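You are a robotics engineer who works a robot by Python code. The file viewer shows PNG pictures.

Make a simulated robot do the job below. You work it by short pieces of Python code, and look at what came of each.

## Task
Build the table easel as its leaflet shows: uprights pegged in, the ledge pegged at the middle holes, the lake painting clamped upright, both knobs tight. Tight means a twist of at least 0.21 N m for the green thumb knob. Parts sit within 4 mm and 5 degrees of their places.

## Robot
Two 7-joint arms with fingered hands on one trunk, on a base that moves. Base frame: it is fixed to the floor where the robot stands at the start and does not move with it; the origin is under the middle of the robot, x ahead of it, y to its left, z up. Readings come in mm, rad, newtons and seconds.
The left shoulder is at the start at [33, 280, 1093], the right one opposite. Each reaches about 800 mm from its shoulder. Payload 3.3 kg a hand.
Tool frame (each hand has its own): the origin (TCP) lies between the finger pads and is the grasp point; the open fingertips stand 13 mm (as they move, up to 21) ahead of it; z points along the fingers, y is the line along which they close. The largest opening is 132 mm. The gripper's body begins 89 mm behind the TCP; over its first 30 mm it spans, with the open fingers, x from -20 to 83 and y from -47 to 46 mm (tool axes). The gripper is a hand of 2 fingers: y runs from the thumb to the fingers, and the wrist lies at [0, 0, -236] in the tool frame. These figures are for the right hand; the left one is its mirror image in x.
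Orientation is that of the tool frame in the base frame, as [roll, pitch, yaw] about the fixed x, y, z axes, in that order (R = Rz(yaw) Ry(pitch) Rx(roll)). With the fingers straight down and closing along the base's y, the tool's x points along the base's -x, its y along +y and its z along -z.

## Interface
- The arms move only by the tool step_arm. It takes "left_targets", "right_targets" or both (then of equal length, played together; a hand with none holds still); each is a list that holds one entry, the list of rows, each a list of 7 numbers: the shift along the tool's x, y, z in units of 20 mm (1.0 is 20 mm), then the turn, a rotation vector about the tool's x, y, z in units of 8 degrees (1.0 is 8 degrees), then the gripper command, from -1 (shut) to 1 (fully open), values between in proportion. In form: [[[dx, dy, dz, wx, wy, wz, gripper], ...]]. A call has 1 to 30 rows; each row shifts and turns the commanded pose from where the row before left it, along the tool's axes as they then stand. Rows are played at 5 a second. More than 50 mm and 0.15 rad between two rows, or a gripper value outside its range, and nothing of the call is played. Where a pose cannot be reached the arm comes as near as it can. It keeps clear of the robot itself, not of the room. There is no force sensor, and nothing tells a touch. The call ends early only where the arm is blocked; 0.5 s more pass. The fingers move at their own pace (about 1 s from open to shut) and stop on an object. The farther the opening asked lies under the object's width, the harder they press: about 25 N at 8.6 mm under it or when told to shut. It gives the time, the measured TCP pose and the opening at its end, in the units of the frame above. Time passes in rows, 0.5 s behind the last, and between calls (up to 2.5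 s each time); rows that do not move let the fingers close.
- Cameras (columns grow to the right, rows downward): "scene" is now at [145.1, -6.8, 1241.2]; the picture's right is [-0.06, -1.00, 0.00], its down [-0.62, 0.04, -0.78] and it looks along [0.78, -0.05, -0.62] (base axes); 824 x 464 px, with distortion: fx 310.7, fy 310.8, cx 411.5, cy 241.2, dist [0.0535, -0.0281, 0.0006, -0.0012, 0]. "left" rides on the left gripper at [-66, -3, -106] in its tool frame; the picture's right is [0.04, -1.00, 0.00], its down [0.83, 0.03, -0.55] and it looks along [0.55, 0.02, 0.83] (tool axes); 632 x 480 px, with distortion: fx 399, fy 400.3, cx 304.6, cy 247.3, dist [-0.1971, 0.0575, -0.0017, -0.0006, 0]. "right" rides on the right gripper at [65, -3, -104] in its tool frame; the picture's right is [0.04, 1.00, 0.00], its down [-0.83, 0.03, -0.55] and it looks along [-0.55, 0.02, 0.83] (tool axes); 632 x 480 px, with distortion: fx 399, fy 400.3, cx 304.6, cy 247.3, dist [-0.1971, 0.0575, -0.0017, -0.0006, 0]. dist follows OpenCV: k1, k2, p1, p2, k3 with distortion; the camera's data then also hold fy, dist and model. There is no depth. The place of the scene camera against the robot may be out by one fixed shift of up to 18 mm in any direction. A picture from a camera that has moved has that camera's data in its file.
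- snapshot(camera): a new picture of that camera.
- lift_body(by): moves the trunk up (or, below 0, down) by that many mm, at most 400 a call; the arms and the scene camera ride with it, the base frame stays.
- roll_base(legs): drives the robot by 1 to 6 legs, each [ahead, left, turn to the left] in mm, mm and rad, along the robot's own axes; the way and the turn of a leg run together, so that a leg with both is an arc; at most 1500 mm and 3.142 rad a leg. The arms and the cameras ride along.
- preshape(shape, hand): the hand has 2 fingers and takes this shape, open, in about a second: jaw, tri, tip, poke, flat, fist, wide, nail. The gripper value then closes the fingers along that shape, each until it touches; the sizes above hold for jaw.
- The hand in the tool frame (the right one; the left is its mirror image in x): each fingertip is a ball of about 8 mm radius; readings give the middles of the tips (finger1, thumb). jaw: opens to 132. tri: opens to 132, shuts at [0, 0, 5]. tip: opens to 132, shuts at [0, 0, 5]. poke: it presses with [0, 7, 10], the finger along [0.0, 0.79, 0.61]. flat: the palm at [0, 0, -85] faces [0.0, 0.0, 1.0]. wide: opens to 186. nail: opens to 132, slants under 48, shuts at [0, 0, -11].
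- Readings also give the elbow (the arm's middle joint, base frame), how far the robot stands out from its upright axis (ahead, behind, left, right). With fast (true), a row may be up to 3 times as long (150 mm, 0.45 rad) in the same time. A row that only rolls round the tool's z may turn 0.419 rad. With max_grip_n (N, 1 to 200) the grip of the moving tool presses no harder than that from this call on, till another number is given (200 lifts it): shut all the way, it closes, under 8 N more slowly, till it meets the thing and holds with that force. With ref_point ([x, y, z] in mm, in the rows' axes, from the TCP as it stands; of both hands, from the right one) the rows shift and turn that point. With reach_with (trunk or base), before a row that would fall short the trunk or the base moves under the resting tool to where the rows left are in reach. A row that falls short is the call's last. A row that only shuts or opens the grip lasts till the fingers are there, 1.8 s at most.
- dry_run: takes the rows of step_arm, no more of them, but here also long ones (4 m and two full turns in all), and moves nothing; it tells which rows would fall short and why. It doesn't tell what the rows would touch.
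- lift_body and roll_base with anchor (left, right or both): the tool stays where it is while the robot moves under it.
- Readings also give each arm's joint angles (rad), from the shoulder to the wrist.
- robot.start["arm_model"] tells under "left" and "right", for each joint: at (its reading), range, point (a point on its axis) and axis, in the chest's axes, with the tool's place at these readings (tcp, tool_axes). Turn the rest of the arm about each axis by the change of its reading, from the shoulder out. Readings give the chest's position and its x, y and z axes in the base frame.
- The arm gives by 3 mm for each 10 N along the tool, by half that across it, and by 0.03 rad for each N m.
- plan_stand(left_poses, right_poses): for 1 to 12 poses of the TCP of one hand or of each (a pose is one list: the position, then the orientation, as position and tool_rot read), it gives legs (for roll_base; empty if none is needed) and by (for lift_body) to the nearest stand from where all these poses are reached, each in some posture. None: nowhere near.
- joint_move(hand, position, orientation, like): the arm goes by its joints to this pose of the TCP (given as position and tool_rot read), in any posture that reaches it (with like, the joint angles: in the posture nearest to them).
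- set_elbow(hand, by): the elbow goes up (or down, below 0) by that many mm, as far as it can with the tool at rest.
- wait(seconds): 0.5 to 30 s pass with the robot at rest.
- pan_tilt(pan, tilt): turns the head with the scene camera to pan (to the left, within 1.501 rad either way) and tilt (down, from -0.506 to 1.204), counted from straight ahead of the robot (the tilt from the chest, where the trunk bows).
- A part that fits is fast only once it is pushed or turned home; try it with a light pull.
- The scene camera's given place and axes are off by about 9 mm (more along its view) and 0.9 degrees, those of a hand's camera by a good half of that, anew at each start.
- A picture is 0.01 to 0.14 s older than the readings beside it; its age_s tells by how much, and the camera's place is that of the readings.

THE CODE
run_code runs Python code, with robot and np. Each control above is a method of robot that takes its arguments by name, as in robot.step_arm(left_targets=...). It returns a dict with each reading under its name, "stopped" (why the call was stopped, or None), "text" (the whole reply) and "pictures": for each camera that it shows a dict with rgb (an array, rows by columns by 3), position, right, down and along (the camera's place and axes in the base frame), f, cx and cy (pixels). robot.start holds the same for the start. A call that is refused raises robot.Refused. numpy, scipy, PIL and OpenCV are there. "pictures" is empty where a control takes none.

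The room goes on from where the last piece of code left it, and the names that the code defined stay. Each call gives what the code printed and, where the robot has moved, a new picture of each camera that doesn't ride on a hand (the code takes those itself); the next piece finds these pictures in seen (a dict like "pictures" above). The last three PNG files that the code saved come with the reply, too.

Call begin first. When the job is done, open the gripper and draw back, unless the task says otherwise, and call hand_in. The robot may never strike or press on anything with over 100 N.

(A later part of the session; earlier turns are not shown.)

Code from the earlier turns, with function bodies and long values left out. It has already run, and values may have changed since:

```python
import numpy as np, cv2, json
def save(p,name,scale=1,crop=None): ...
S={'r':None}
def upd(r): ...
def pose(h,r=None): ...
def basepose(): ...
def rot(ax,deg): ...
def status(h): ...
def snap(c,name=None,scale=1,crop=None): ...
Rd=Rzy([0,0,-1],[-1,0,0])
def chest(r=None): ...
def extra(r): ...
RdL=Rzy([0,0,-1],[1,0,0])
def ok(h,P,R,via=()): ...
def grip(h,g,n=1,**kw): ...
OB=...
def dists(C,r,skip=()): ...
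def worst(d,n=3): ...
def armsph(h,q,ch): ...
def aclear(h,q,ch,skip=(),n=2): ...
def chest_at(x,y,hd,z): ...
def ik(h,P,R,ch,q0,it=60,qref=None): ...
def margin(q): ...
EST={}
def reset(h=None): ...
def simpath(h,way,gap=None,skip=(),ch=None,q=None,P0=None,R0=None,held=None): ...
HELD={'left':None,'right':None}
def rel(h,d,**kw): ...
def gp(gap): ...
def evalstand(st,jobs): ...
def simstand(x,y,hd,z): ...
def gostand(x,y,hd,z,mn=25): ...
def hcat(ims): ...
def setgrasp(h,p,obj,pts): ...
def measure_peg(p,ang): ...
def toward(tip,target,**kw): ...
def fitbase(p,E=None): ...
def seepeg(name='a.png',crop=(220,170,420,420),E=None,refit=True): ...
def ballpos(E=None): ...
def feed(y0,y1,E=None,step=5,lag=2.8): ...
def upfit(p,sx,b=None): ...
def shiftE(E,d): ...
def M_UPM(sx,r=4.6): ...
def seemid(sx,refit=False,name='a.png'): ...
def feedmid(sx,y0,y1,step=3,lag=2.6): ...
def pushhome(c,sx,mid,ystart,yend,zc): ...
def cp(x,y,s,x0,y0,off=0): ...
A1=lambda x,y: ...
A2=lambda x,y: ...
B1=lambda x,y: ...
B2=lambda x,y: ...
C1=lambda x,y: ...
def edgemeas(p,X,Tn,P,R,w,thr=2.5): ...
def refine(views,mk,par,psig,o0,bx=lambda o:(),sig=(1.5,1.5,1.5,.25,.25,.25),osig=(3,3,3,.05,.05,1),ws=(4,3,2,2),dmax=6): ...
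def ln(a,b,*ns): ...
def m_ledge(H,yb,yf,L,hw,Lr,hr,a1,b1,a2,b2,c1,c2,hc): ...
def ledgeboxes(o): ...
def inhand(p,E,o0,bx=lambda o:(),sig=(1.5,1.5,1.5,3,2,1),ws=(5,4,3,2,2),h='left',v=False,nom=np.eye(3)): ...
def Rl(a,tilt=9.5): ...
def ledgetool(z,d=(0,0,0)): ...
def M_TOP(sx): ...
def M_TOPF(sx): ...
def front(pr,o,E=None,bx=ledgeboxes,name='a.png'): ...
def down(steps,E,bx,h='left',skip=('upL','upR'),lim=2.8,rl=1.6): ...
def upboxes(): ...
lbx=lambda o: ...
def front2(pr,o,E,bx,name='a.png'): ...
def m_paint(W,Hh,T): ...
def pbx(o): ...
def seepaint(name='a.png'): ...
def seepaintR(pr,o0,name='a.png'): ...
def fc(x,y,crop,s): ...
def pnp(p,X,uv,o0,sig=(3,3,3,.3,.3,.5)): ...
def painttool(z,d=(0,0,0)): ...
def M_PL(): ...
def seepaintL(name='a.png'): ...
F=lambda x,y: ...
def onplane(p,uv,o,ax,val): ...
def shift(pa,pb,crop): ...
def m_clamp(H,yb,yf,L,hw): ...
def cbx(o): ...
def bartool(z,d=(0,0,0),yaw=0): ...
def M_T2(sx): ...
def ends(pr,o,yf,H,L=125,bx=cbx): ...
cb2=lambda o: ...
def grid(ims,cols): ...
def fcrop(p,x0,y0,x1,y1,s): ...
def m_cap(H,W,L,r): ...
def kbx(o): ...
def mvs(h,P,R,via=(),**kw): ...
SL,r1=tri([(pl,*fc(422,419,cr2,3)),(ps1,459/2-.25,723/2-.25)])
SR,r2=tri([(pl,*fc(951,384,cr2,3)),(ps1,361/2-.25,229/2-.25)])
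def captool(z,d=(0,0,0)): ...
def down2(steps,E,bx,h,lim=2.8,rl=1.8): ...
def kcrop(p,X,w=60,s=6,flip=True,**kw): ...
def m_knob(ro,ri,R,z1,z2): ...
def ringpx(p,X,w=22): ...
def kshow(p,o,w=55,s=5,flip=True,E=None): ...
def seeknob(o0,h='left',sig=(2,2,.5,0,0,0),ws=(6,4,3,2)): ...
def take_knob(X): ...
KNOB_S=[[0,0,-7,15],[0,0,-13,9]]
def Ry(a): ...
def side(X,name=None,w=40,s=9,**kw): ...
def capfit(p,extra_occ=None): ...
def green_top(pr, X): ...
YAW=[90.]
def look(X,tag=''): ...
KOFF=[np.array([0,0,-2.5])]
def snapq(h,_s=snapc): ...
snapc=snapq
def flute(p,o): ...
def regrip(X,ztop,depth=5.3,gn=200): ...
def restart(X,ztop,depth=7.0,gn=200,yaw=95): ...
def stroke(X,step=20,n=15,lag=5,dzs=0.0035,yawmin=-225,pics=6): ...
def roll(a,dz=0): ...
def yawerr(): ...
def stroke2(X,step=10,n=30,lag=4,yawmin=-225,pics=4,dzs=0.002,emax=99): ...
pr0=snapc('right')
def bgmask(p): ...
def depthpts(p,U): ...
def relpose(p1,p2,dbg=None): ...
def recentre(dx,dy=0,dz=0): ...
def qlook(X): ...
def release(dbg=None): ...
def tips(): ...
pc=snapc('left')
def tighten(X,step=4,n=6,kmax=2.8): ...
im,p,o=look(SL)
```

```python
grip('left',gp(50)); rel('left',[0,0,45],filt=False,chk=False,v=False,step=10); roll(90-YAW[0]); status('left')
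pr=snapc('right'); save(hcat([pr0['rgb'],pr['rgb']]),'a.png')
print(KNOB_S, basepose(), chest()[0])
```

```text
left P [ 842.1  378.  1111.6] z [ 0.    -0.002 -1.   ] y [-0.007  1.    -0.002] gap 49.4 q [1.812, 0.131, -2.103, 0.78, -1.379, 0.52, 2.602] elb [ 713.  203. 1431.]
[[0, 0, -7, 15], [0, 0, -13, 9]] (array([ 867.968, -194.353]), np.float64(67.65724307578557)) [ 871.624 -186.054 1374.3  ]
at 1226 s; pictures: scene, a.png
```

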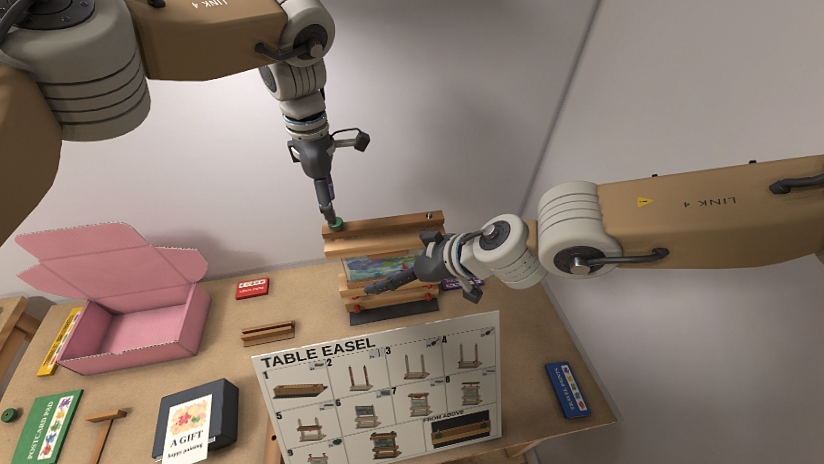

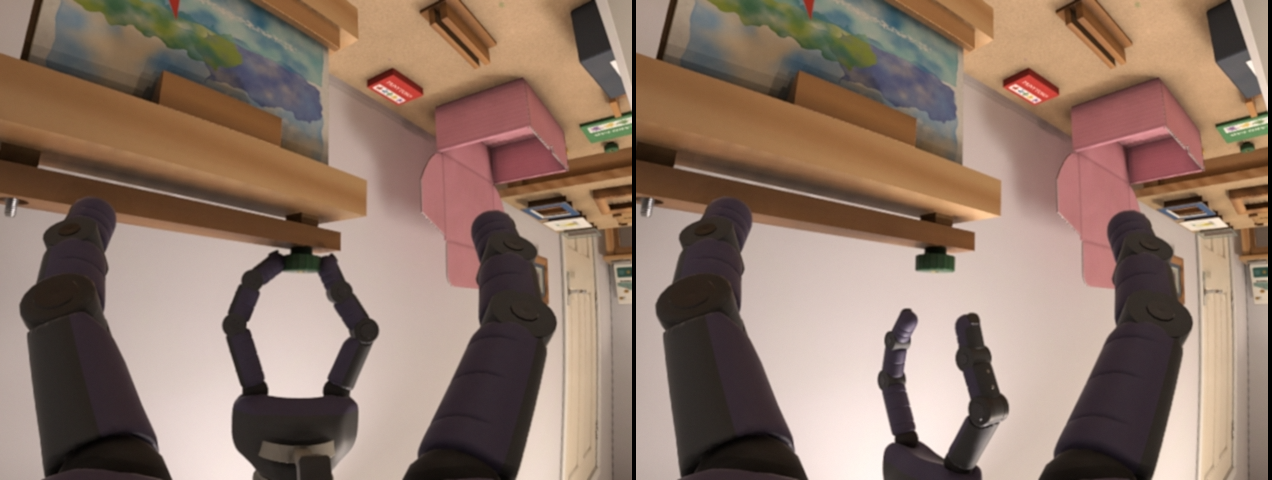

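```python
def parkpose(h,ahead=430,side=170,dz=-85,az=0,tilt=5):
    b,hd=basepose(); Rb=rot('z',hd-90); s=1 if h=='right' else -1
    return np.r_[b,chest()[0][2]]+Rb@[s*side,ahead,dz],Rb@rot('x',tilt)@rot('z',az)@(Rd if h=='right' else RdL)
PL,RL=parkpose('left',430,190,-250,0,8); PR,RR=parkpose('right',400,120,-235,20,5)
print(PL,PR); status('right')
print(ok('left',PL,RL)[1][:300]); print(simpath('left',[(PL,RL)]))
viaR=[(EST['right'][0]+[20,-20,50],EST['right'][1])]
print(ok('right',PR,RR,via=viaR)[1][:300]); print(simpath('right',viaR+[(PR,RR)]))
```

```text
[ 855.695  275.593 1124.3  ] [1131.018  130.    1139.3  ]
right P [ 949.9  255.3 1069.6] z [-0.475  0.568 -0.672] y [-0.766 -0.643 -0.002] gap 131.9 q [1.628, 0.079, -2.096, 1.606, -0.269, -0.297, 0.325] elb [1248.  -10. 1380.]
every row is in reach
left fingertips at the last pose, as now bent (base frame): [[1404.0, -83.0, 1119.0], [1359.0, -34.0, 1121.0]]
{'hand': [('studL', 43.0, 0), ('cap', 49.4, 0), ('upL', 63.9, 0)], 'arm': [('lamp', 32.2, 10), ('wall', 129.7, 14)], 'err': np.float64(0.0), 'margin': np.float64(0.11), 'q': array([ 2.063,  0.328, -2.123,  1.763, -1.086,  0.245,  1.402])}
every row is in reach
right fingertips at the last pose, as now bent (base frame): [[1506.0, -273.0, 1132.0], [1639.0, -340.0, 1136.0]]
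{'hand': [('clamp', 55.7, 9), ('cap', 56.8, 9), ('studR', 64.4, 9)], 'arm': [('wallR', 43.8, 7), ('leaf', 188.0, 14)], 'err': np.float64(0.0), 'margin': np.float64(0.35), 'q': array([ 2.078,  0.147, -2.03 ,  1.727, -1.118,  0.349,  1.215])}
at 1226 s; pictures: scene
```

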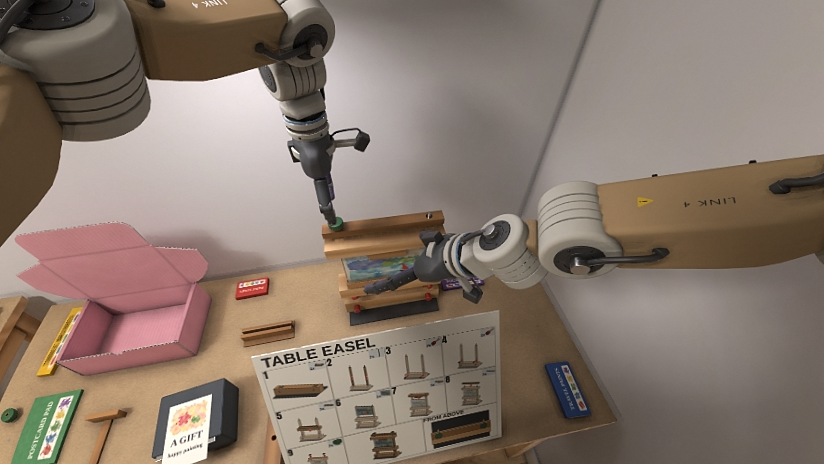

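```python
print({k:v for k,v in OB.items() if 'stud' in k or 'cap' in k or 'knob' in k})
mvs('right',PR,RR,via=viaR); mvs('left',PL,RL)
```

```text
{'cap': (array([ 937.2,  373.7, 1043.3]), array([[ 1.   ,  0.021,  0.   ],
       [-0.021,  1.   ,  0.   ],
       [ 0.   ,  0.   ,  1.   ]]), array([125.,  13.,   7.])), 'studL': (array([ 842.5,  375.5, 1047.5]), array([[1., 0., 0.],
       [0., 1., 0.],
       [0., 0., 1.]]), array([ 3.5,  3.5, 11.5])), 'studR': (array([1031.5,  371.5, 1047.5]), array([[1., 0., 0.],
       [0., 1., 0.],
       [0., 0., 1.]]), array([ 3.5,  3.5, 11.5]))}
right at [1132.   129.5 1139.7] dev [ 1.  -0.5  0.4] [ 0.  6. -0.] gap 131.9 q [ 2.08  0.16 -2.03  1.75 -1.11  0.34  1.23] arm [('wallR', 62.5, 7)]
left at [ 858.9  275.1 1126.4] dev [ 3.2 -0.5  2.1] [-0.  4.  5.] gap 49.5 q [ 2.08  0.31 -2.14  1.77 -1.07  0.26  1.43] arm [('lamp', 43.7, 7)]
at 1234 s; pictures: scene
```

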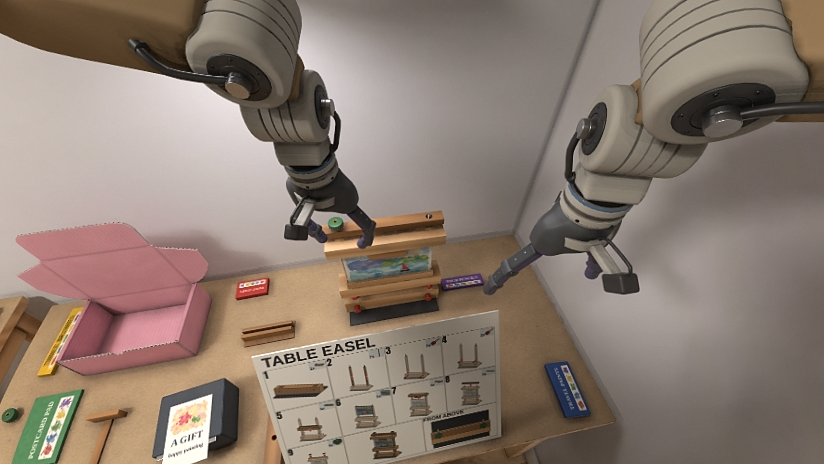

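```python
OB['knobL']=(np.array([842.7,375.8,1059.5]),np.eye(3),np.array([15,15,9.5]))
r=upd(robot.lift_body(by=-120,anchor='both')); extra(r); reset(); status('left'); status('right'); print(chest()[0])
print(simstand(420,-210,90,1250))
```

```text
left P [ 859.5  273.6 1127.4] z [ 0.048  0.129 -0.99 ] y [ 0.927 -0.375 -0.004] gap 49.5 q [2.349, 0.298, -2.061, 1.67, -1.23, 0.562, 1.323] elb [ 643.  157. 1446.]
right P [1133.   130.3 1140. ] z [ 0.027  0.082 -0.996] y [-0.999  0.04  -0.024] gap 131.9 q [2.353, 0.148, -1.96, 1.621, -1.257, 0.658, 1.098] elb [1234.  -85. 1452.]
[ 871.561 -186.634 1255.9  ]
[('r:wallR', 85.1, 41), ('l:knobL', 91.0, 9), ('l:lamp', 91.2, 46), ('l:cap', 104.2, 9)]
at 1237 s; pictures: scene
```

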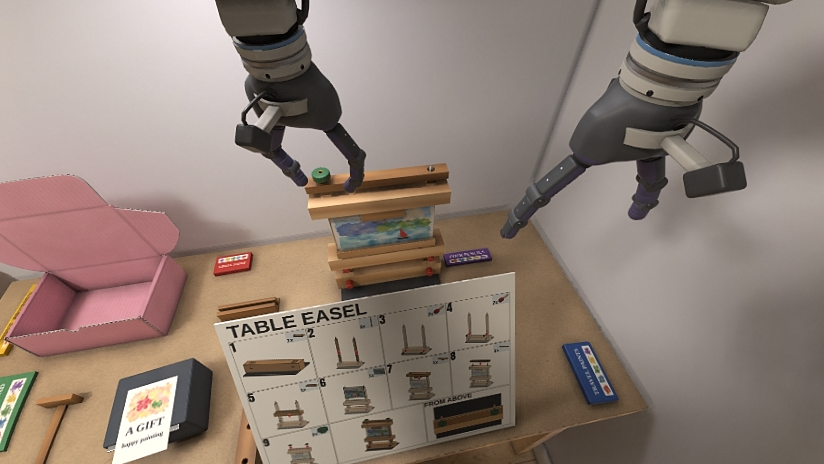

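```python
gostand(420,-210,90,1250)
X2=np.array([69,256,758.])
way=[([X2[0]+60,X2[1],1000],RdL),([X2[0],X2[1],830],RdL)]
print(simpath('left',way)); print(ok('left',*way[1],via=way[:1])[1][:300])
```

```text
[('r:wallR', 85.1, 41), ('l:knobL', 91.0, 9), ('l:lamp', 91.2, 46), ('l:cap', 104.2, 9)]
base (array([ 425.001, -207.906]), np.float64(90.40366754247925)) chest [ 420.891 -200.442 1249.4  ]
L [ 230.68   218.841 1120.7  ] R [ 539.531  191.024 1132.   ]
{'hand': [('pink', 73.0, 3), ('table2', 77.1, 9), ('table', 77.7, 0)], 'arm': [('lid', 197.1, 14), ('pink', 214.2, 14)], 'err': np.float64(0.0), 'margin': np.float64(0.02), 'q': array([ 1.579,  0.481, -2.205,  1.09 , -0.989,  0.274,  0.684])}
every row is in reach
left fingertips at the last pose, as now bent (base frame): [[690.0, 240.0, 825.0], [629.0, 268.0, 826.0]]
at 1241 s; pictures: scene
```

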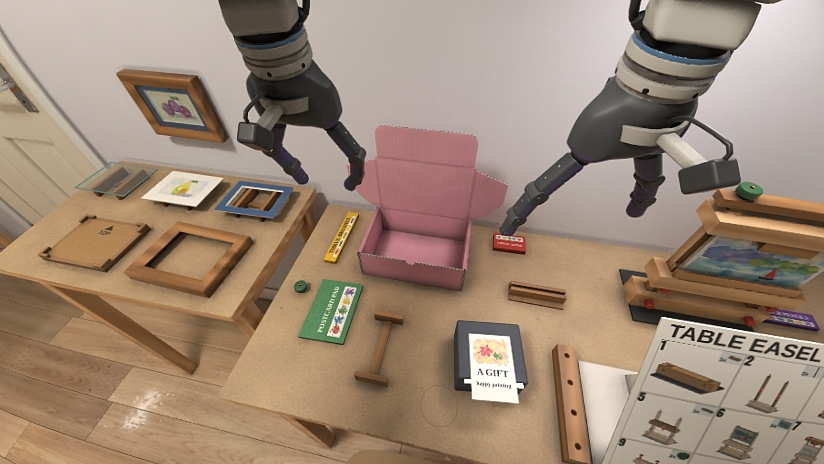

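```python
mvs('left',*way[1],via=way[:1],g=gp(45))
p,o,k=seeknob((X2,np.eye(3)),sig=(8,8,.5,0,0,0),ws=(14,8,5,3,2))
save(hcat([p['rgb'],kshow(p,o,w=48,s=5)]),'a.png')
```

```text
left at [ 69.9 254.6 829.3] dev [ 0.9 -1.4 -0.7] [-5. -2.  1.] gap 46.4 q [ 1.6   0.51 -2.21  1.15 -0.99  0.26  0.71] arm [('lid', 201.1, 14)]
knob top [ 69.8 255.4 757.9] in tool from ball [ 1.73  0.06 66.12] axis [-0.005  0.001 -1.   ]
at 1245 s; pictures: scene, a.png
```

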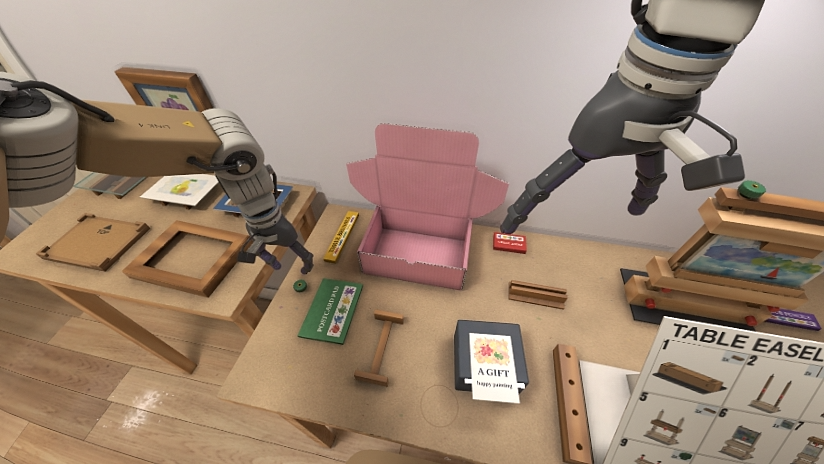

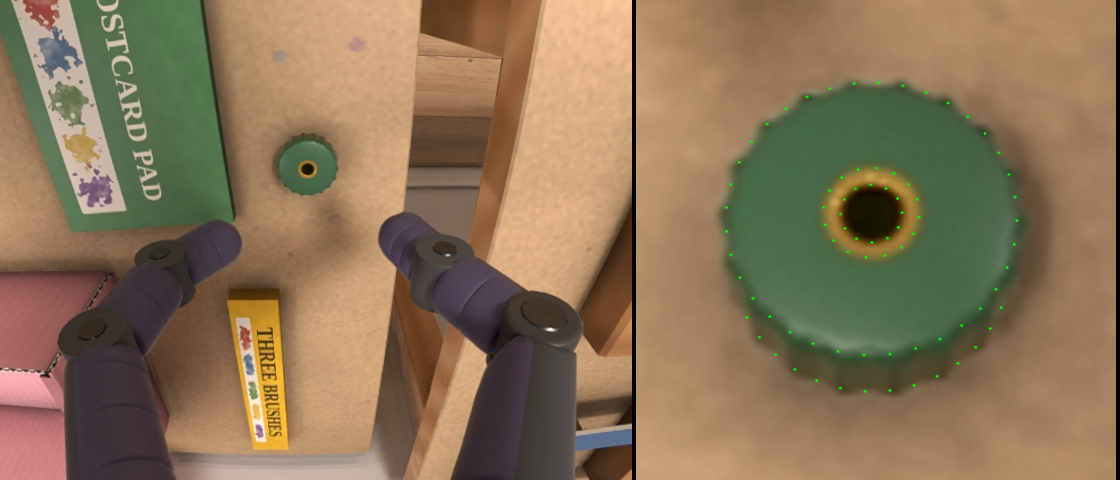

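```python
p,o,k=take_knob(np.array([o[0][0],o[0][1],758.]))
p,o,k=seeknob(o,sig=(2,2,2,0,0,0)); status('left')
save(hcat([p['rgb'],kshow(p,o,w=64,s=3)]),'a.png')
```

```text
left at [ 69.5 256.2 770.2] dev [-0.3  0.7  0.2] [ 0. -3.  2.] gap 40.2 q [ 1.42  0.44 -2.17  0.94 -0.92  0.24  0.62] arm [('pink', 167.7, 14)]
knob top [ 70.3 256.7 758.3] in tool from ball [1.23 0.03 8.38] axis [ 0.002  0.001 -1.   ]
knob top [ 69.8 255.4 758.2] in tool from ball [-0.04  0.9   0.03] axis [ 0.001 -0.    -1.   ]
knob top [ 70.3 256.6 758. ] in tool from ball [-0.43 -0.59 -4.71] axis [ 0.001  0.001 -1.   ]
knob top [ 70.1 256.7 757.8] in tool from ball [-0.56 -0.31 -5.85] axis [ 0.001  0.002 -1.   ]
knob top [ 70.2 256.9 757.4] in tool from ball [-0.34 -0.29 -5.43] axis [ 0.001  0.002 -1.   ]
left P [ 70.2 257.  757.3] z [ 0.002  0.001 -1.   ] y [1.    0.003 0.002] gap 40.2 q [1.381, 0.405, -2.18, 0.867, -0.899, 0.265, 0.607] elb [  47.   81. 1176.]
at 1250 s; pictures: scene, a.png
```

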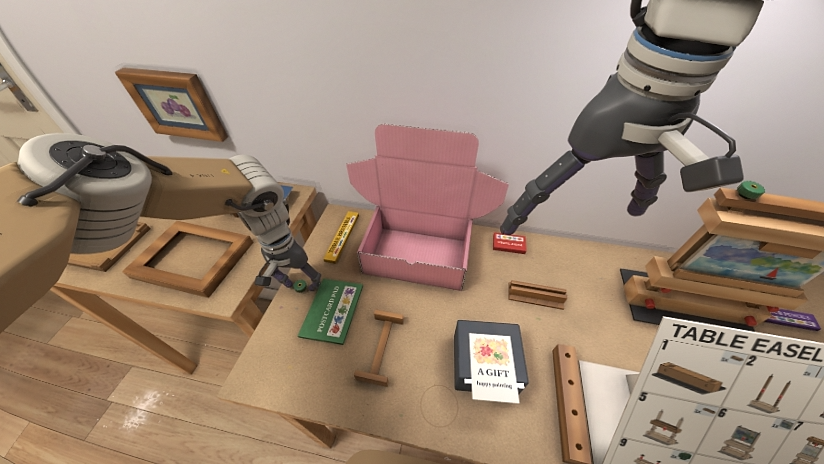

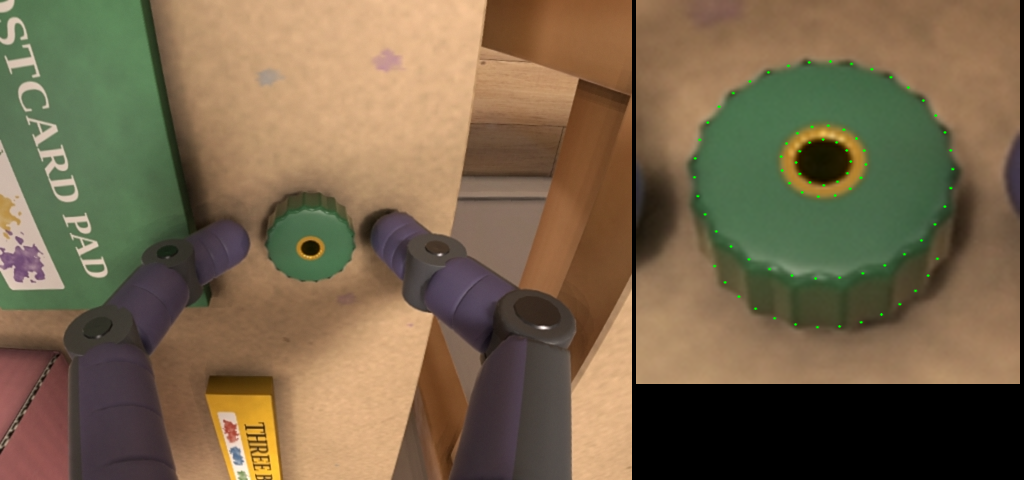

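```python
rel('left',EST['left'][1]@[k[0]*.7,k[1]*.7,1.1],filt=False,chk=False,v=False,step=4)
p,o,k=seeknob(o,sig=(2,2,2,0,0,0))
print('gap',grip('left',-1,n=2,max_grip_n=200))
rel('left',[0,0,25],filt=False,chk=False,v=False,step=8)
P,R=pose('left'); p,o,k=seeknob((P+R@(k+[0,0,5]),np.eye(3)),sig=(2,2,2,0,0,0)); p,o2,k2=seeknob(o,sig=(1,1,1,3,3,0))
setgrasp('left',p,o,KNOB_S); status('left')
save(hcat([p['rgb'],kshow(p,o,w=64,s=4),kshow(p,o2,w=64,s=4)]),'a.png')
```

```text
knob top [ 68.7 255.5 758.8] in tool from ball [ 1.05  0.22 -6.56] axis [-0.001  0.    -1.   ]
gap 25.5
knob top [ 69.  257.8 783.2] in tool from ball [ 1.68  1.09 -6.99] axis [ 0.001  0.002 -1.   ]
knob top [ 69.  257.4 783.8] in tool from ball [ 1.26  1.09 -7.65] axis [ 0.025  0.023 -0.999]
grasp [ 1.7  1.1 -2. ] ball centre in part [-1.1 -1.7 -7. ]
left P [ 69.3 256.7 780.3] z [ 0.002  0.001 -1.   ] y [1.    0.003 0.002] gap 25.5 q [1.442, 0.45, -2.154, 0.963, -0.948, 0.236, 0.621] elb [  35.   78. 1195.]
at 1254 s; pictures: scene, a.png
```

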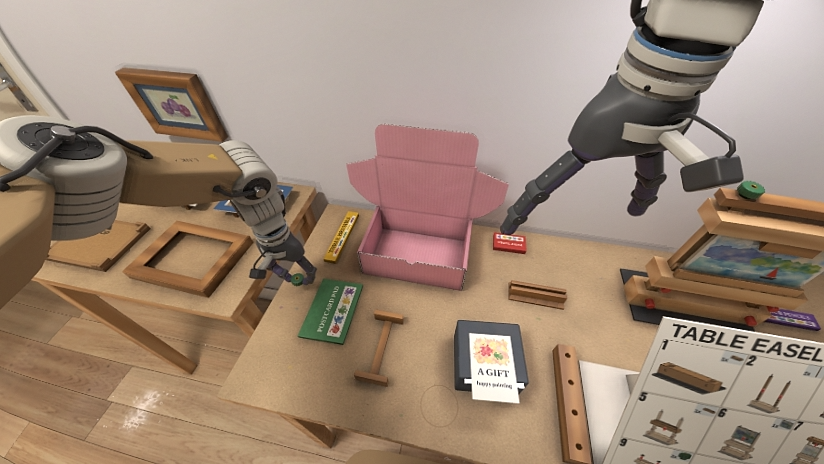

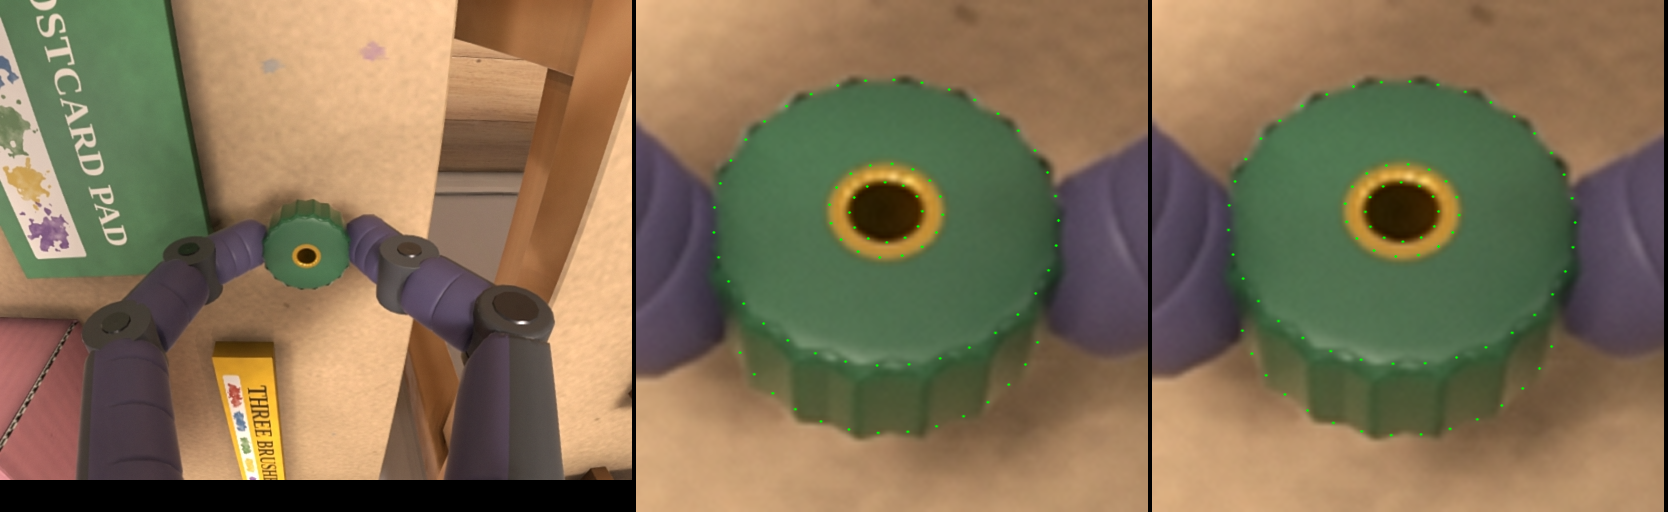

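```python
rel('left',[0,0,-25],filt=False,chk=False,v=False,step=6); grip('left',gp(38),n=2); HELD['left']=None
o=(np.array([69,256.5,758.]),np.eye(3))
for i in range(5):
    p,o,k=seeknob((o[0],np.eye(3)),sig=(2,2,1,0,0,0))
    if abs(k[0]+.35)<.4 and abs(k[1])<.5 and abs(k[2]+6.6)<.8: break
    rel('left',EST['left'][1]@[k[0]+.35,k[1],k[2]+6.6]*.7,filt=False,chk=False,v=False,step=4)
print('gap',grip('left',-1,n=2,max_grip_n=200))
rel('left',[0,0,25],filt=False,chk=False,v=False,step=8)
P,R=pose('left'); p,o,k=seeknob((P+R@(k+[0,0,5]),np.eye(3)),sig=(2,2,2,0,0,0)); p,o2,k2=seeknob(o,sig=(1,1,1,3,3,0))
setgrasp('left',p,o,KNOB_S); status('left')
save(hcat([p['rgb'],kshow(p,o,w=64,s=4),kshow(p,o2,w=64,s=4)]),'a.png')
```

```text
knob top [ 71.5 256.6 757.8] in tool from ball [ 1.05  0.69 -5.93] axis [ 0.  0. -1.]
knob top [ 70.5 257.  757.5] in tool from ball [ 0.07 -0.19 -6.96] axis [ 0.     0.003 -1.   ]
knob top [ 70.3 257.8 757.1] in tool from ball [-1.55  0.62 -7.12] axis [ 0.001  0.    -1.   ]
knob top [ 70.7 257.1 756.6] in tool from ball [ 0.43  0.17 -5.78] axis [ 0.001  0.001 -1.   ]
knob top [ 71.  257.3 757.2] in tool from ball [ 0.36  0.42 -6.07] axis [ 0.001  0.002 -1.   ]
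gap 24.4
knob top [ 70.3 257.  782.4] in tool from ball [-0.05 -0.32 -7.33] axis [ 0.001  0.002 -1.   ]
knob top [ 70.3 256.9 782.5] in tool from ball [-0.11 -0.32 -7.44] axis [ 0.008  0.006 -1.   ]
grasp [-0.1 -0.3 -2.3] ball centre in part [ 0.3  0.1 -7.3]
left P [ 70.3 257.7 781.1] z [ 0.001  0.001 -1.   ] y [1.    0.002 0.001] gap 24.4 q [1.435, 0.445, -2.142, 0.948, -0.956, 0.236, 0.613] elb [  36.   80. 1192.]
at 1262 s; pictures: scene, a.png
```

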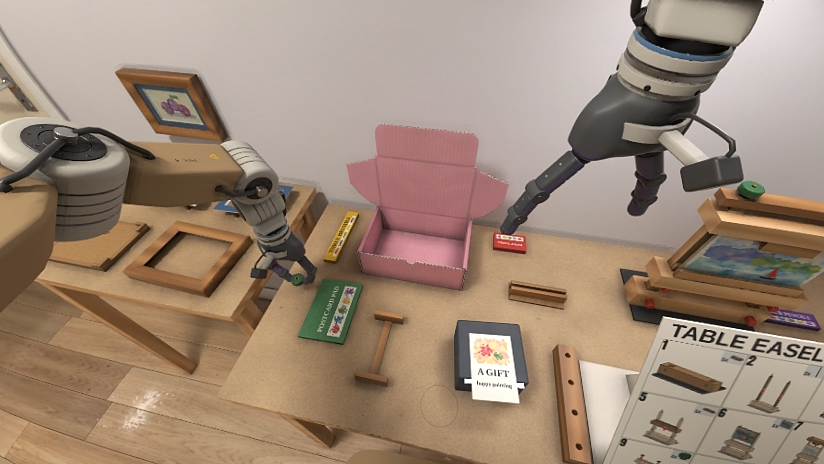

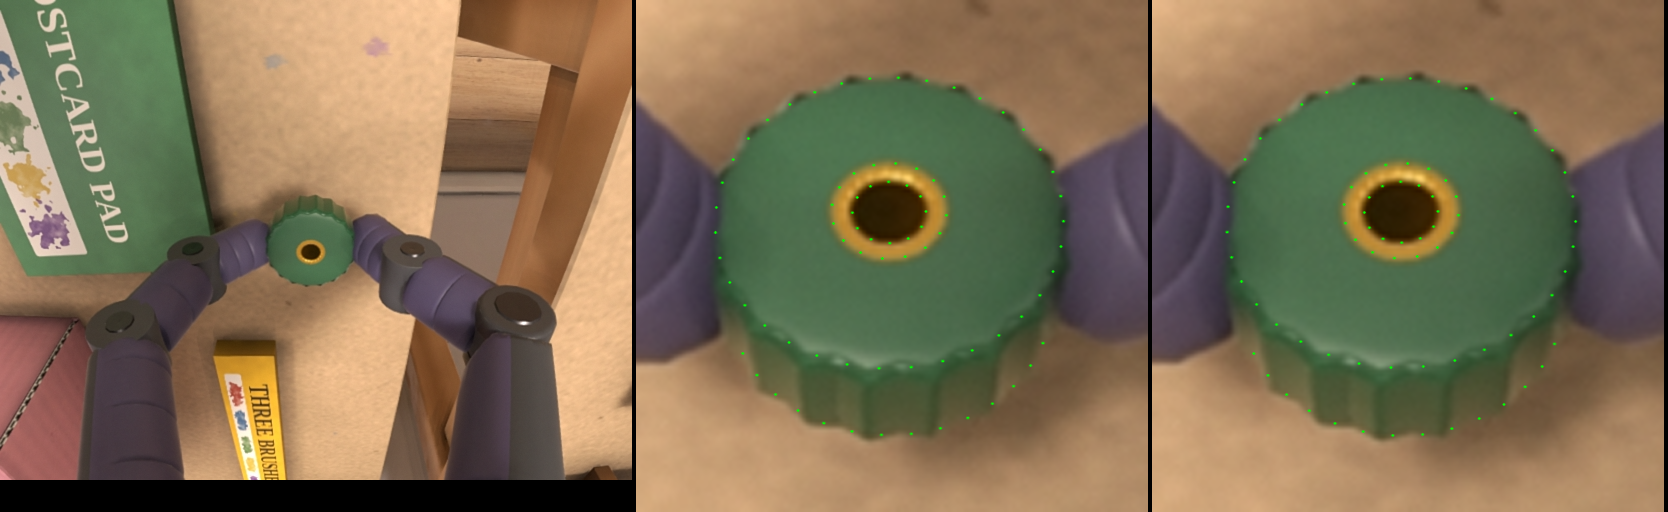

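```python
PL,RL=parkpose('left',430,190,-125,0,8); via=[([100,250,1000],RdL)]
mvs('left',PL,RL,via=via)
qL=[1.709,0.122,-2.044,0.71,-1.375,0.429,2.548]; qR=[1.628,0.079,-2.096,1.606,-0.269,-0.297,0.325]
def obs(az,X=SR,d=161,z=1070,t=48):
    return np.r_[X[:2]+rot('z',az+2)[:2,:2]@[0,-d],z],rot('z',az)@rot('x',t)@Rd
for st in ((972,-201,55,1380),(950,-200,55,1380),(940,-190,50,1380),(990,-200,62,1380),(960,-200,60,1380),(980,-200,60,1400)):
    evalstand(st,[('left',[1032,371.3,1080],Ry(90),qL),('left',[1032,371.3,1067],Ry(100),qL),('right',*obs(40),qR),('right',*obs(25),qR)])
```

```text
left at [ 233.   220.2 1123.9] dev [ 1.1 -0.6  0.4] [-2.  2. -1.] gap 24.4 q [ 2.34  0.3  -2.05  1.66 -1.25  0.56  1.31] arm [('lamp', 300.7, 12)]
(972, -201, 55, 1380) True
   left [1032.  371. 1080.] e 0.0 m 0.06 [('lamp', 58.4, 9)] [ 1.69  0.25 -1.95  0.78 -1.41  0.33  2.72]
   left [1032.  371. 1067.] e 0.0 m 0.06 [('lamp', 68.7, 8)] [ 1.65  0.25 -1.91  0.75 -1.41  0.28  2.87]
   right [1140.  252. 1070.] e 0.0 m 0.37 [('wallR', -33.2, 7)] [ 1.58 -0.03 -2.13  1.22 -0.19  0.14  0.13]
   right [1105.  228. 1070.] e 0.0 m 0.34 [('wallR', -24.6, 7)] [ 1.59 -0.06 -2.06  1.51 -0.33 -0.35  0.41]
(950, -200, 55, 1380) True
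   left [1032.  371. 1080.] e 0.0 m 0.08 [('lamp', 66.4, 9)] [ 1.68  0.11 -2.07  0.57 -1.39  0.46  2.66]
   left [1032.  371. 1067.] e 0.0 m 0.08 [('lamp', 77.3, 9)] [ 1.64  0.1  -2.04  0.53 -1.39  0.43  2.81]
   right [1140.  252. 1070.] e 0.0 m 0.41 [('wallR', -21.4, 7)] [ 1.58  0.01 -2.14  1.21 -0.18  0.18  0.11]
   right [1105.  228. 1070.] e 0.0 m 0.4 [('wallR', -17.0, 7)] [ 1.6  -0.   -2.08  1.52 -0.3  -0.32  0.37]
(940, -190, 50, 1380) False
   left [1032.  371. 1080.] e 0.0 m 0.01 [('lamp', 52.3, 7)] [ 1.67  0.36 -1.82  0.93 -1.45  0.21  2.84]
   left [1032.  371. 1067.] e 0.0 m 0.0 [('lamp', 61.7, 7)] [ 1.64  0.36 -1.8   0.91 -1.45  0.17  3.  ]
   right [1140.  252. 1070.] e 0.0 m 0.33 [('wallR', 1.5, 7)] [ 1.56 -0.07 -2.14  1.1  -0.18  0.27  0.08]
   right [1105.  228. 1070.] e 0.0 m 0.34 [('wallR', -1.8, 7)] [ 1.59 -0.06 -2.08  1.47 -0.28 -0.25  0.33]
(990, -200, 62, 1380) True
   left [1032.  371. 1080.] e 0.0 m 0.11 [('lamp', 86.8, 9)] [ 1.66 -0.07 -2.35  0.41 -1.3   0.75  2.61]
   left [1032.  371. 1067.] e 0.0 m 0.08 [('lamp', 97.0, 9)] [ 1.63 -0.08 -2.36  0.38 -1.28  0.75  2.78]
   right [1140.  252. 1070.] e 0.0 m 0.43 [('wallR', -71.0, 7)] [ 1.61  0.11 -2.14  1.43 -0.19 -0.04  0.19]
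   right [1105.  228. 1070.] e 0.0 m 0.43 [('wallR', -48.7, 7)] [ 1.6   0.03 -2.06  1.65 -0.37 -0.5   0.5 ]
(960, -200, 60, 1380) True
   left [1032.  371. 1080.] e 0.0 m 0.06 [('lamp', 88.5, 9)] [ 1.68 -0.09 -2.5   0.46 -1.16  0.88  2.79]
   left [1032.  371. 1067.] e 0.0 m 0.02 [('lamp', 96.3, 9)] [ 1.66 -0.09 -2.5   0.46 -1.13  0.86  2.98]
   right [1140.  252. 1070.] e 0.0 m 0.42 [('wallR', -48.7, 7)] [ 1.6   0.12 -2.15  1.36 -0.17  0.06  0.14]
   right [1105.  228. 1070.] e 0.0 m 0.47 [('wallR', -35.2, 7)] [ 1.61  0.07 -2.08  1.63 -0.32 -0.42  0.43]
(980, -200, 60, 1400) True
   left [1032.  371. 1080.] e 0.0 m 0.13 [('lamp', 75.1, 9)] [ 1.62 -0.02 -2.24  0.43 -1.31  0.63  2.61]
   left [1032.  371. 1067.] e 0.0 m 0.08 [('lamp', 87.3, 9)] [ 1.59 -0.04 -2.26  0.38 -1.29  0.64  2.78]
   right [1140.  252. 1070.] e 0.0 m 0.41 [('wallR', -54.7, 7)] [ 1.55  0.07 -2.16  1.33 -0.16  0.02  0.14]
   right [1105.  228. 1070.] e 0.0 m 0.41 [('wallR', -38.8, 7)] [ 1.55  0.01 -2.1   1.58 -0.3  -0.46  0.42]
at 1266 s; pictures: scene
```

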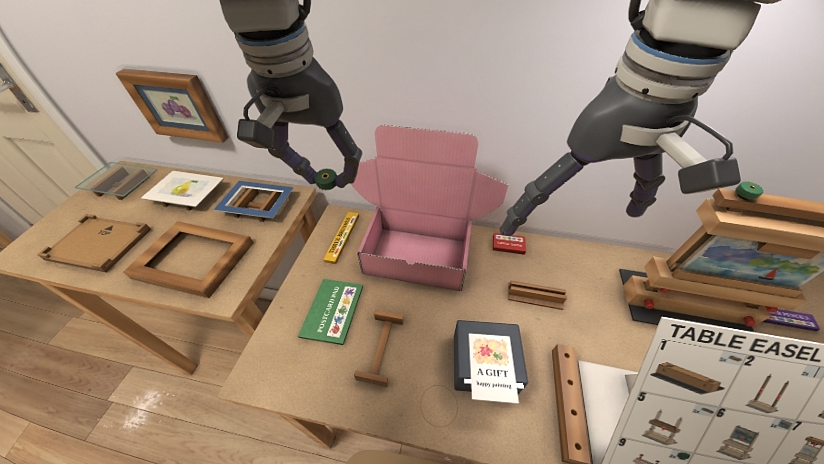

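```python
qP=S['r']['right_joint angles']; print(qP)
for st in ((965,-201,55,1380),):
    for az in (30,15,0,-15):
      for d in (161,200):
        ch=chest_at(*st); P,R=obs(az,d=d); out=[]
        for q0 in (qR,qP,[2.2,0,-1.6,1.6,-1.1,-.6,1.],[1.0,0.1,-2.5,1.6,0.5,-.3,-.3]):
            q,e=ik('right',P,R,ch,np.array(q0,float)); a=armsph('right',q,ch)
            print(az,d,P.round(0),'e',round(e,1),'m',round(margin(q),2),aclear('right',q,ch,n=2),q.round(2),a[7,:3].round(0))
```

```text
[2.251, 0.166, -1.799, 1.578, -1.442, 0.569, 1.033]
30 161 [1117.  235. 1070.] e 0.0 m 0.39 [('wallR', -29.7, 7), ('leaf', 202.5, 14)] [ 1.59 -0.01 -2.09  1.44 -0.26 -0.19  0.29] [1348.  -93. 1372.]
30 161 [1117.  235. 1070.] e 0.0 m 0.43 [('wallR', -37.7, 7), ('leaf', 202.5, 14)] [ 1.51  0.03 -1.96  1.43 -0.36 -0.22  0.19] [1356.  -99. 1352.]
30 161 [1117.  235. 1070.] e 0.0 m 0.43 [('wallR', -38.6, 7), ('leaf', 202.5, 14)] [ 1.5   0.03 -1.94  1.43 -0.37 -0.22  0.17] [1357. -100. 1349.]
30 161 [1117.  235. 1070.] e 0.0 m 0.36 [('wallR', -24.0, 7), ('leaf', 202.5, 14)] [ 1.63 -0.04 -2.16  1.45 -0.2  -0.18  0.35] [1342.  -90. 1383.]
30 200 [1138.  202. 1070.] e 0.0 m 0.45 [('wallR', -59.9, 7), ('leaf', 222.5, 14)] [ 1.62  0.11 -2.12  1.62 -0.23 -0.26  0.27] [1378. -113. 1379.]
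30 200 [1138.  202. 1070.] e 0.0 m 0.57 [('wallR', -70.9, 7), ('leaf', 222.5, 14)] [ 1.5   0.17 -1.93  1.61 -0.37 -0.29  0.14] [1389. -124. 1349.]
30 200 [1138.  202. 1070.] e 0.0 m 0.57 [('wallR', -70.7, 7), ('leaf', 222.6, 14)] [ 1.5   0.17 -1.93  1.61 -0.37 -0.29  0.14] [1389. -123. 1349.]
30 200 [1138.  202. 1070.] e 0.0 m 0.35 [('wallR', -51.5, 7), ('leaf', 222.6, 14)] [ 1.68  0.07 -2.21  1.62 -0.15 -0.25  0.34] [1369. -107. 1394.]
15 161 [1079.  217. 1070.] e 0.0 m 0.25 [('wallR', 7.2, 7), ('leaf', 198.0, 14)] [ 1.57 -0.15 -2.    1.57 -0.5  -0.59  0.65] [1311.  -76. 1368.]
15 161 [1079.  217. 1070.] e 0.0 m 0.25 [('wallR', 8.7, 7), ('leaf', 198.0, 14)] [ 1.58 -0.16 -2.02  1.57 -0.5  -0.59  0.66] [1309.  -75. 1371.]
15 161 [1079.  217. 1070.] e 0.0 m 0.28 [('wallR', 1.7, 7), ('leaf', 198.0, 14)] [ 1.52 -0.12 -1.94  1.57 -0.54 -0.62  0.59] [1316.  -79. 1356.]
15 161 [1079.  217. 1070.] e 0.0 m 0.29 [('wallR', -0.1, 7), ('leaf', 198.0, 14)] [ 1.5  -0.12 -1.92  1.57 -0.55 -0.62  0.56] [1318.  -80. 1351.]
15 200 [1090.  180. 1070.] e 0.0 m 0.34 [('wallR', -16.3, 7), ('leaf', 217.8, 14)] [ 1.58 -0.06 -2.01  1.77 -0.52 -0.7   0.69] [1334.  -86. 1372.]
15 200 [1090.  180. 1070.] e 0.0 m 0.35 [('wallR', -19.0, 7), ('leaf', 217.8, 14)] [ 1.56 -0.05 -1.99  1.77 -0.53 -0.71  0.66] [1337.  -88. 1366.]
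15 200 [1090.  180. 1070.] e 0.0 m 0.37 [('wallR', -23.0, 7), ('leaf', 217.8, 14)] [ 1.52 -0.03 -1.95  1.76 -0.56 -0.72  0.62] [1341.  -91. 1357.]
15 200 [1090.  180. 1070.] e 0.0 m 0.37 [('wallR', -23.7, 7), ('leaf', 217.8, 14)] [ 1.52 -0.03 -1.94  1.76 -0.56 -0.72  0.62] [1342.  -91. 1355.]
0 161 [1038.  210. 1070.] e 0.0 m 0.0 [('wallR', 81.6, 7), ('leaf', 204.1, 14)] [ 1.46 -0.4  -1.85  1.42 -0.93 -0.84  1.03] [1236.  -60. 1343.]
0 161 [1038.  210. 1070.] e 0.0 m 0.0 [('wallR', 81.6, 7), ('leaf', 204.1, 14)] [ 1.46 -0.4  -1.85  1.42 -0.93 -0.84  1.03] [1236.  -60. 1343.]
0 161 [1038.  210. 1070.] e 0.0 m 0.0 [('wallR', 81.5, 7), ('leaf', 204.1, 14)] [ 1.46 -0.4  -1.85  1.42 -0.93 -0.84  1.03] [1236.  -60. 1343.]
0 161 [1038.  210. 1070.] e 0.0 m 0.14 [('wallR', 63.1, 7), ('leaf', 204.1, 14)] [ 1.03 -0.27 -1.45  1.45 -0.81 -1.17  0.34] [1255.  -95. 1243.]
0 200 [1039.  171. 1070.] e 0.0 m 0.04 [('wallR', 71.6, 7), ('leaf', 225.4, 14)] [ 1.41 -0.36 -1.8   1.6  -1.12 -0.96  1.19] [1246.  -63. 1332.]
0 200 [1039.  171. 1070.] e 0.0 m 0.0 [('wallR', 80.5, 7), ('leaf', 225.4, 14)] [ 1.5  -0.4  -1.88  1.61 -1.08 -0.9   1.29] [1237.  -59. 1354.]
0 200 [1039.  171. 1070.] e 0.0 m 0.0 [('wallR', 80.5, 7), ('leaf', 225.4, 14)] [ 1.5  -0.4  -1.88  1.61 -1.08 -0.89  1.29] [1237.  -59. 1354.]
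0 200 [1039.  171. 1070.] e 0.0 m 0.21 [('wallR', 57.9, 7), ('leaf', 225.4, 14)] [ 0.86 -0.19 -1.36  1.65 -0.84 -1.36  0.24] [1260. -123. 1203.]
-15 161 [ 996.  214. 1070.] e 22.7 m 0.0 [('wallR', 106.0, 0), ('leaf', 202.4, 14)] [ 0.79 -0.4  -1.56  1.35  0.18 -1.48 -0.43] [1194. -118. 1200.]
-15 161 [ 996.  214. 1070.] e 21.2 m 0.0 [('wallR', 106.0, 0), ('leaf', 202.1, 14)] [ 0.78 -0.4  -1.59  1.35  0.31 -1.46 -0.54] [1193. -120. 1198.]
-15 161 [ 996.  214. 1070.] e 22.9 m 0.0 [('wallR', 106.0, 0), ('leaf', 202.4, 14)] [ 0.79 -0.4  -1.56  1.35  0.14 -1.48 -0.4 ] [1195. -118. 1201.]
-15 161 [ 996.  214. 1070.] e 22.3 m 0.0 [('wallR', 106.0, 0), ('leaf', 202.4, 14)] [ 0.8  -0.4  -1.53  1.35  0.06 -1.48 -0.34] [1195. -117. 1202.]
-15 200 [ 987.  176. 1070.] e 11.2 m 0.0 [('wallR', 106.0, 0), ('leaf', 221.1, 14)] [ 0.81 -0.4  -1.59  1.45 -0.1  -1.58 -0.12] [1196. -116. 1202.]
-15 200 [ 987.  176. 1070.] e 10.4 m 0.0 [('wallR', 106.0, 0), ('leaf', 221.5, 14)] [ 0.81 -0.4  -1.55  1.45 -0.27 -1.57  0.  ] [1196. -116. 1203.]
-15 200 [ 987.  176. 1070.] e 9.9 m 0.0 [('wallR', 106.0, 0), ('leaf', 221.7, 14)] [ 0.81 -0.4  -1.53  1.45 -0.33 -1.57  0.06] [1196. -115. 1204.]
-15 200 [ 987.  176. 1070.] e 10.8 m 0.0 [('wallR', 106.0, 0), ('leaf', 221.4, 14)] [ 0.8  -0.4  -1.65  1.45  0.19 -1.58 -0.35] [1194. -119. 1199.]
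at 1266 s; pictures: none, as the robot has not moved
```

```python
print(Rd)
def Rr(a): return rot('z',a)@Rd
def obsL(az=-40,X=SR,d=161,z=1070,t=48):
    return np.r_[X[:2]+rot('z',az-2)[:2,:2]@[0,-d],z],rot('z',az)@rot('x',t)@RdL
for st in ((1006,-194,112,1376),(985,-194,110,1376),(960,-194,106,1376)):
    evalstand(st,[('right',[1032,371.3,1080],Rr(-90),qL),('right',[1032,371.3,1067],Rr(-95),qL),('right',[1032,371.3,1067],Rr(90),[1.8,.13,-2.3,.9,-1.1,.55,-.4]),('right',[1032,371.3,1067],Rr(220),[1.763, 0.134, -2.297, 0.918, -1.089, 0.557, -2.594]),('left',*obsL(),qR)])
ps=snap('scene') if False else None
for x,y in ((400,110),(400,150),(400,200),(420,260),(380,260)):
    print(x,y,worst(dists(np.array([[x,y,752.]]),np.array([15.])),4))
```

```text
[[-0. -1.  0.]
 [-1.  0.  0.]
 [-0.  0. -1.]]
(1006, -194, 112, 1376) True
   right [1032.  371. 1080.] e 0.0 m 0.1 [('wallR', 50.6, 0)] [ 1.7   0.06 -2.11  0.6  -1.37  0.51  2.51]
   right [1032.  371. 1067.] e 0.0 m 0.11 [('wallR', 50.6, 0)] [ 1.67  0.05 -2.09  0.57 -1.36  0.48  2.59]
   right [1032.  371. 1067.] e 0.0 m 0.24 [('wallR', 50.6, 0)] [ 1.76  0.08 -2.33  0.81 -1.12  0.64 -0.39]
   right [1032.  371. 1067.] e 0.0 m 0.22 [('wallR', 50.6, 0)] [ 1.77  0.08 -2.35  0.82 -1.1   0.65 -2.64]
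   left [ 924.  252. 1070.] e 0.0 m 0.46 [('leaf', 175.6, 14)] [ 1.62  0.09 -2.1   1.58 -0.26 -0.27  0.31]
(985, -194, 110, 1376) True
   right [1032.  371. 1080.] e 0.0 m 0.11 [('wallR', 67.5, 0)] [ 1.7   0.05 -2.12  0.59 -1.36  0.52  2.48]
   right [1032.  371. 1067.] e 0.0 m 0.12 [('wallR', 67.5, 0)] [ 1.67  0.05 -2.11  0.57 -1.35  0.5   2.56]
   right [1032.  371. 1067.] e 0.0 m 0.23 [('wallR', 67.5, 0)] [ 1.76  0.08 -2.34  0.81 -1.11  0.64 -0.42]
   right [1032.  371. 1067.] e 0.0 m 0.21 [('wallR', 67.5, 0)] [ 1.77  0.08 -2.36  0.82 -1.09  0.65 -2.67]
   left [ 924.  252. 1070.] e 0.0 m 0.47 [('leaf', 175.6, 14)] [ 1.62  0.07 -2.09  1.6  -0.28 -0.33  0.36]
(960, -194, 106, 1376) True
   right [1032.  371. 1080.] e 0.0 m 0.14 [('wallR', 85.4, 0)] [ 1.68 -0.07 -2.34  0.44 -1.3   0.75  2.42]
   right [1032.  371. 1067.] e 0.0 m 0.11 [('wallR', 85.4, 0)] [ 1.65 -0.08 -2.35  0.41 -1.28  0.74  2.51]
   right [1032.  371. 1067.] e 0.0 m 0.14 [('wallR', 85.4, 0)] [ 1.74 -0.   -2.42  0.69 -1.09  0.75 -0.49]
   right [1032.  371. 1067.] e 0.0 m 0.13 [('wallR', 85.4, 0)] [ 1.74 -0.   -2.43  0.7  -1.07  0.75 -2.73]
   left [ 924.  252. 1070.] e 0.0 m 0.48 [('leaf', 175.6, 14)] [ 1.62  0.08 -2.08  1.65 -0.32 -0.42  0.42]
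400 110 [('table', -2.0, 0), ('gift', 34.8, 0), ('rests', 55.0, 0), ('pink', 200.0, 0)]
400 150 [('table', -2.0, 0), ('gift', 31.3, 0), ('rests', 55.0, 0), ('pink', 160.0, 0)]
400 200 [('table', -2.0, 0), ('gift', 27.0, 0), ('rests', 55.0, 0), ('pink', 110.0, 0)]
420 260 [('table', -2.0, 0), ('gift', 33.3, 0), ('pink', 50.0, 0), ('rests', 77.2, 0)]
380 260 [('table', -2.0, 0), ('rests', 38.9, 0), ('pink', 50.0, 0), ('gift', 59.8, 0)]
at 1266 s; pictures: none, as the robot has not moved
```

```python
PR,RR=parkpose('right',400,230,-110,0,5); mvs('right',PR,RR)
XH=np.array([395,250,758.])
via=[([340,240,950],RdL)]
print(simpath('left',via+[(XH+[0,0,40],RdL)],held=HELD['left']))
mvs('left',XH+[0,0,40],RdL,via=via)
p=snapc('left'); save(p['rgb'],'a.png')
```

```text
right at [ 652.2  194.8 1142. ] dev [0.  1.1 2.3] [-1. -2. -3.] gap 131.9 q [ 2.46  0.43 -2.12  1.78 -1.26  0.66  1.25] arm [('lamp', 135.5, 14)]
{'hand': [('gift', 22.9, 4), ('table', 39.3, 35), ('rests', 43.7, 10)], 'arm': [('pink', 173.0, 14), ('gift', 177.5, 14)], 'err': np.float64(12.4), 'margin': np.float64(0.0), 'q': array([ 1.459, -0.401, -2.566,  0.661, -0.725,  0.583,  1.403])}
Traceback (most recent call last):
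  File "code260", line 5, in <module>
    mvs('left',XH+[0,0,40],RdL,via=via)
    ~~~^^^^^^^^^^^^^^^^^^^^^^^^^^^^^^^^
  File "code204", line 3, in mvs
    if not k[0]: raise Exception('dry run: '+k[1][:200])
                 ^^^^^^^^^^^^^^^^^^^^^^^^^^^^^^^^^^^^^^^
Exception: dry run: left hand would fall short: row 6, 7 (row 6: the arm would meet the robot's body; short by 14.0 mm and 0.0 rad; the last pose is in reach with the trunk moved by -450.0 mm; with reach_with the robot l
at 1268 s; pictures: scene
```

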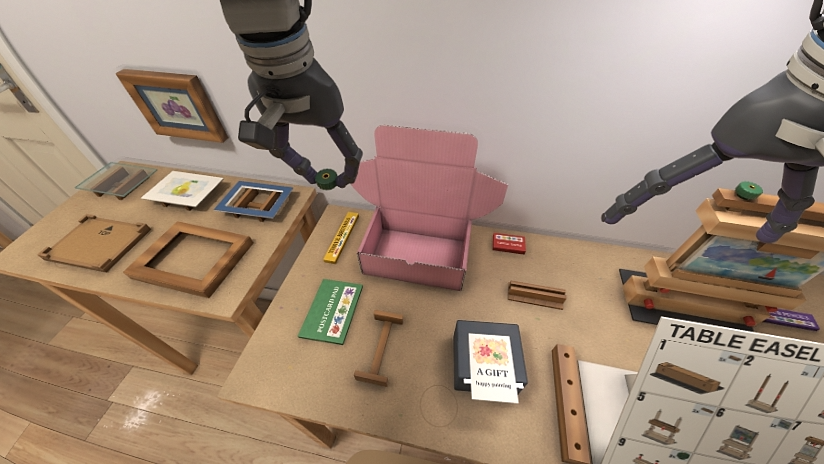

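```python
gostand(440,-215,66,1250)
via=[([400,230,950],RdL)]
print(simpath('left',via+[(XH+[0,0,40],RdL)],held=HELD['left']))
print(ok('left',XH+[0,0,0],RdL,via=via)[1][:200])
```

```text
[('r:leaf', 123.2, 9), ('r:lamp', 138.4, 48), ('l:lamp', 150.6, 49), ('r:gusL', 167.4, 9)]
base (array([ 439.308, -215.506]), np.float64(66.2821443674716)) chest [ 439.961 -207.383 1249.6  ]
L [ 440.747  252.234 1123.8  ] R [ 811.956   57.037 1142.5  ]
{'hand': [('gift', 22.4, 3), ('table', 39.3, 35), ('rests', 43.7, 10)], 'arm': [('lamp', 152.9, 12), ('pink', 167.6, 14)], 'err': np.float64(0.0), 'margin': np.float64(0.23), 'q': array([ 1.575,  0.302, -2.269,  1.431, -0.874,  0.081,  1.574])}
every row is in reach
left fingertips at the last pose, as now bent (base frame): [[971.0, 104.0, 752.0], [936.0, 120.0, 753.0]]
at 1270 s; pictures: scene
```

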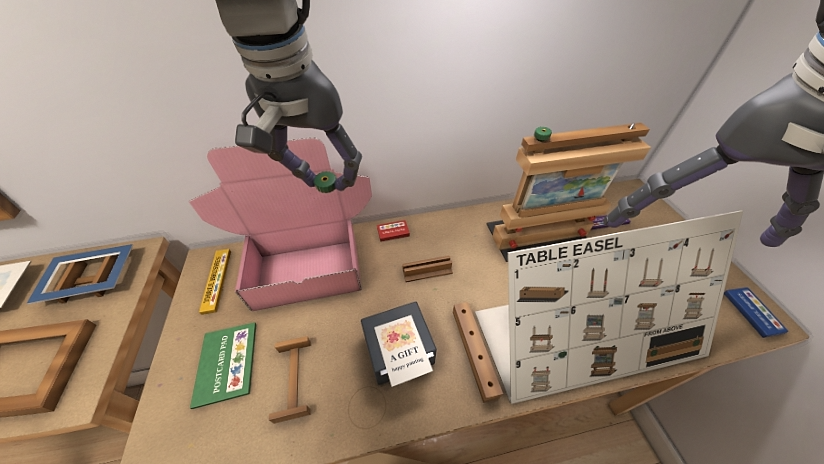

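```python
XH=np.array([385,252,758.])
mvs('left',XH+[0,0,45],RdL,via=[([390,230,950],RdL)])
print(simpath('left',[(XH+[0,0,-1],RdL)],skip=('table',)))
p=snapc('left'); save(p['rgb'],'a.png')
```

```text
left at [384.9 250.4 800.8] dev [-0.1 -1.6 -2.2] [-1. -1. -1.] gap 24.4 q [ 1.55  0.37 -2.2   1.47 -0.93  0.03  1.53] arm [('pink', 173.0, 14)]
{'hand': [('rests', 13.8, 13), ('gift', 23.6, 6), ('pink', 42.2, 24)], 'arm': [('pink', 128.8, 14), ('gift', 137.3, 14)], 'err': np.float64(0.0), 'margin': np.float64(0.33), 'q': array([ 1.428,  0.306, -2.233,  1.295, -0.849,  0.034,  1.465])}
at 1273 s; pictures: scene, a.png
```

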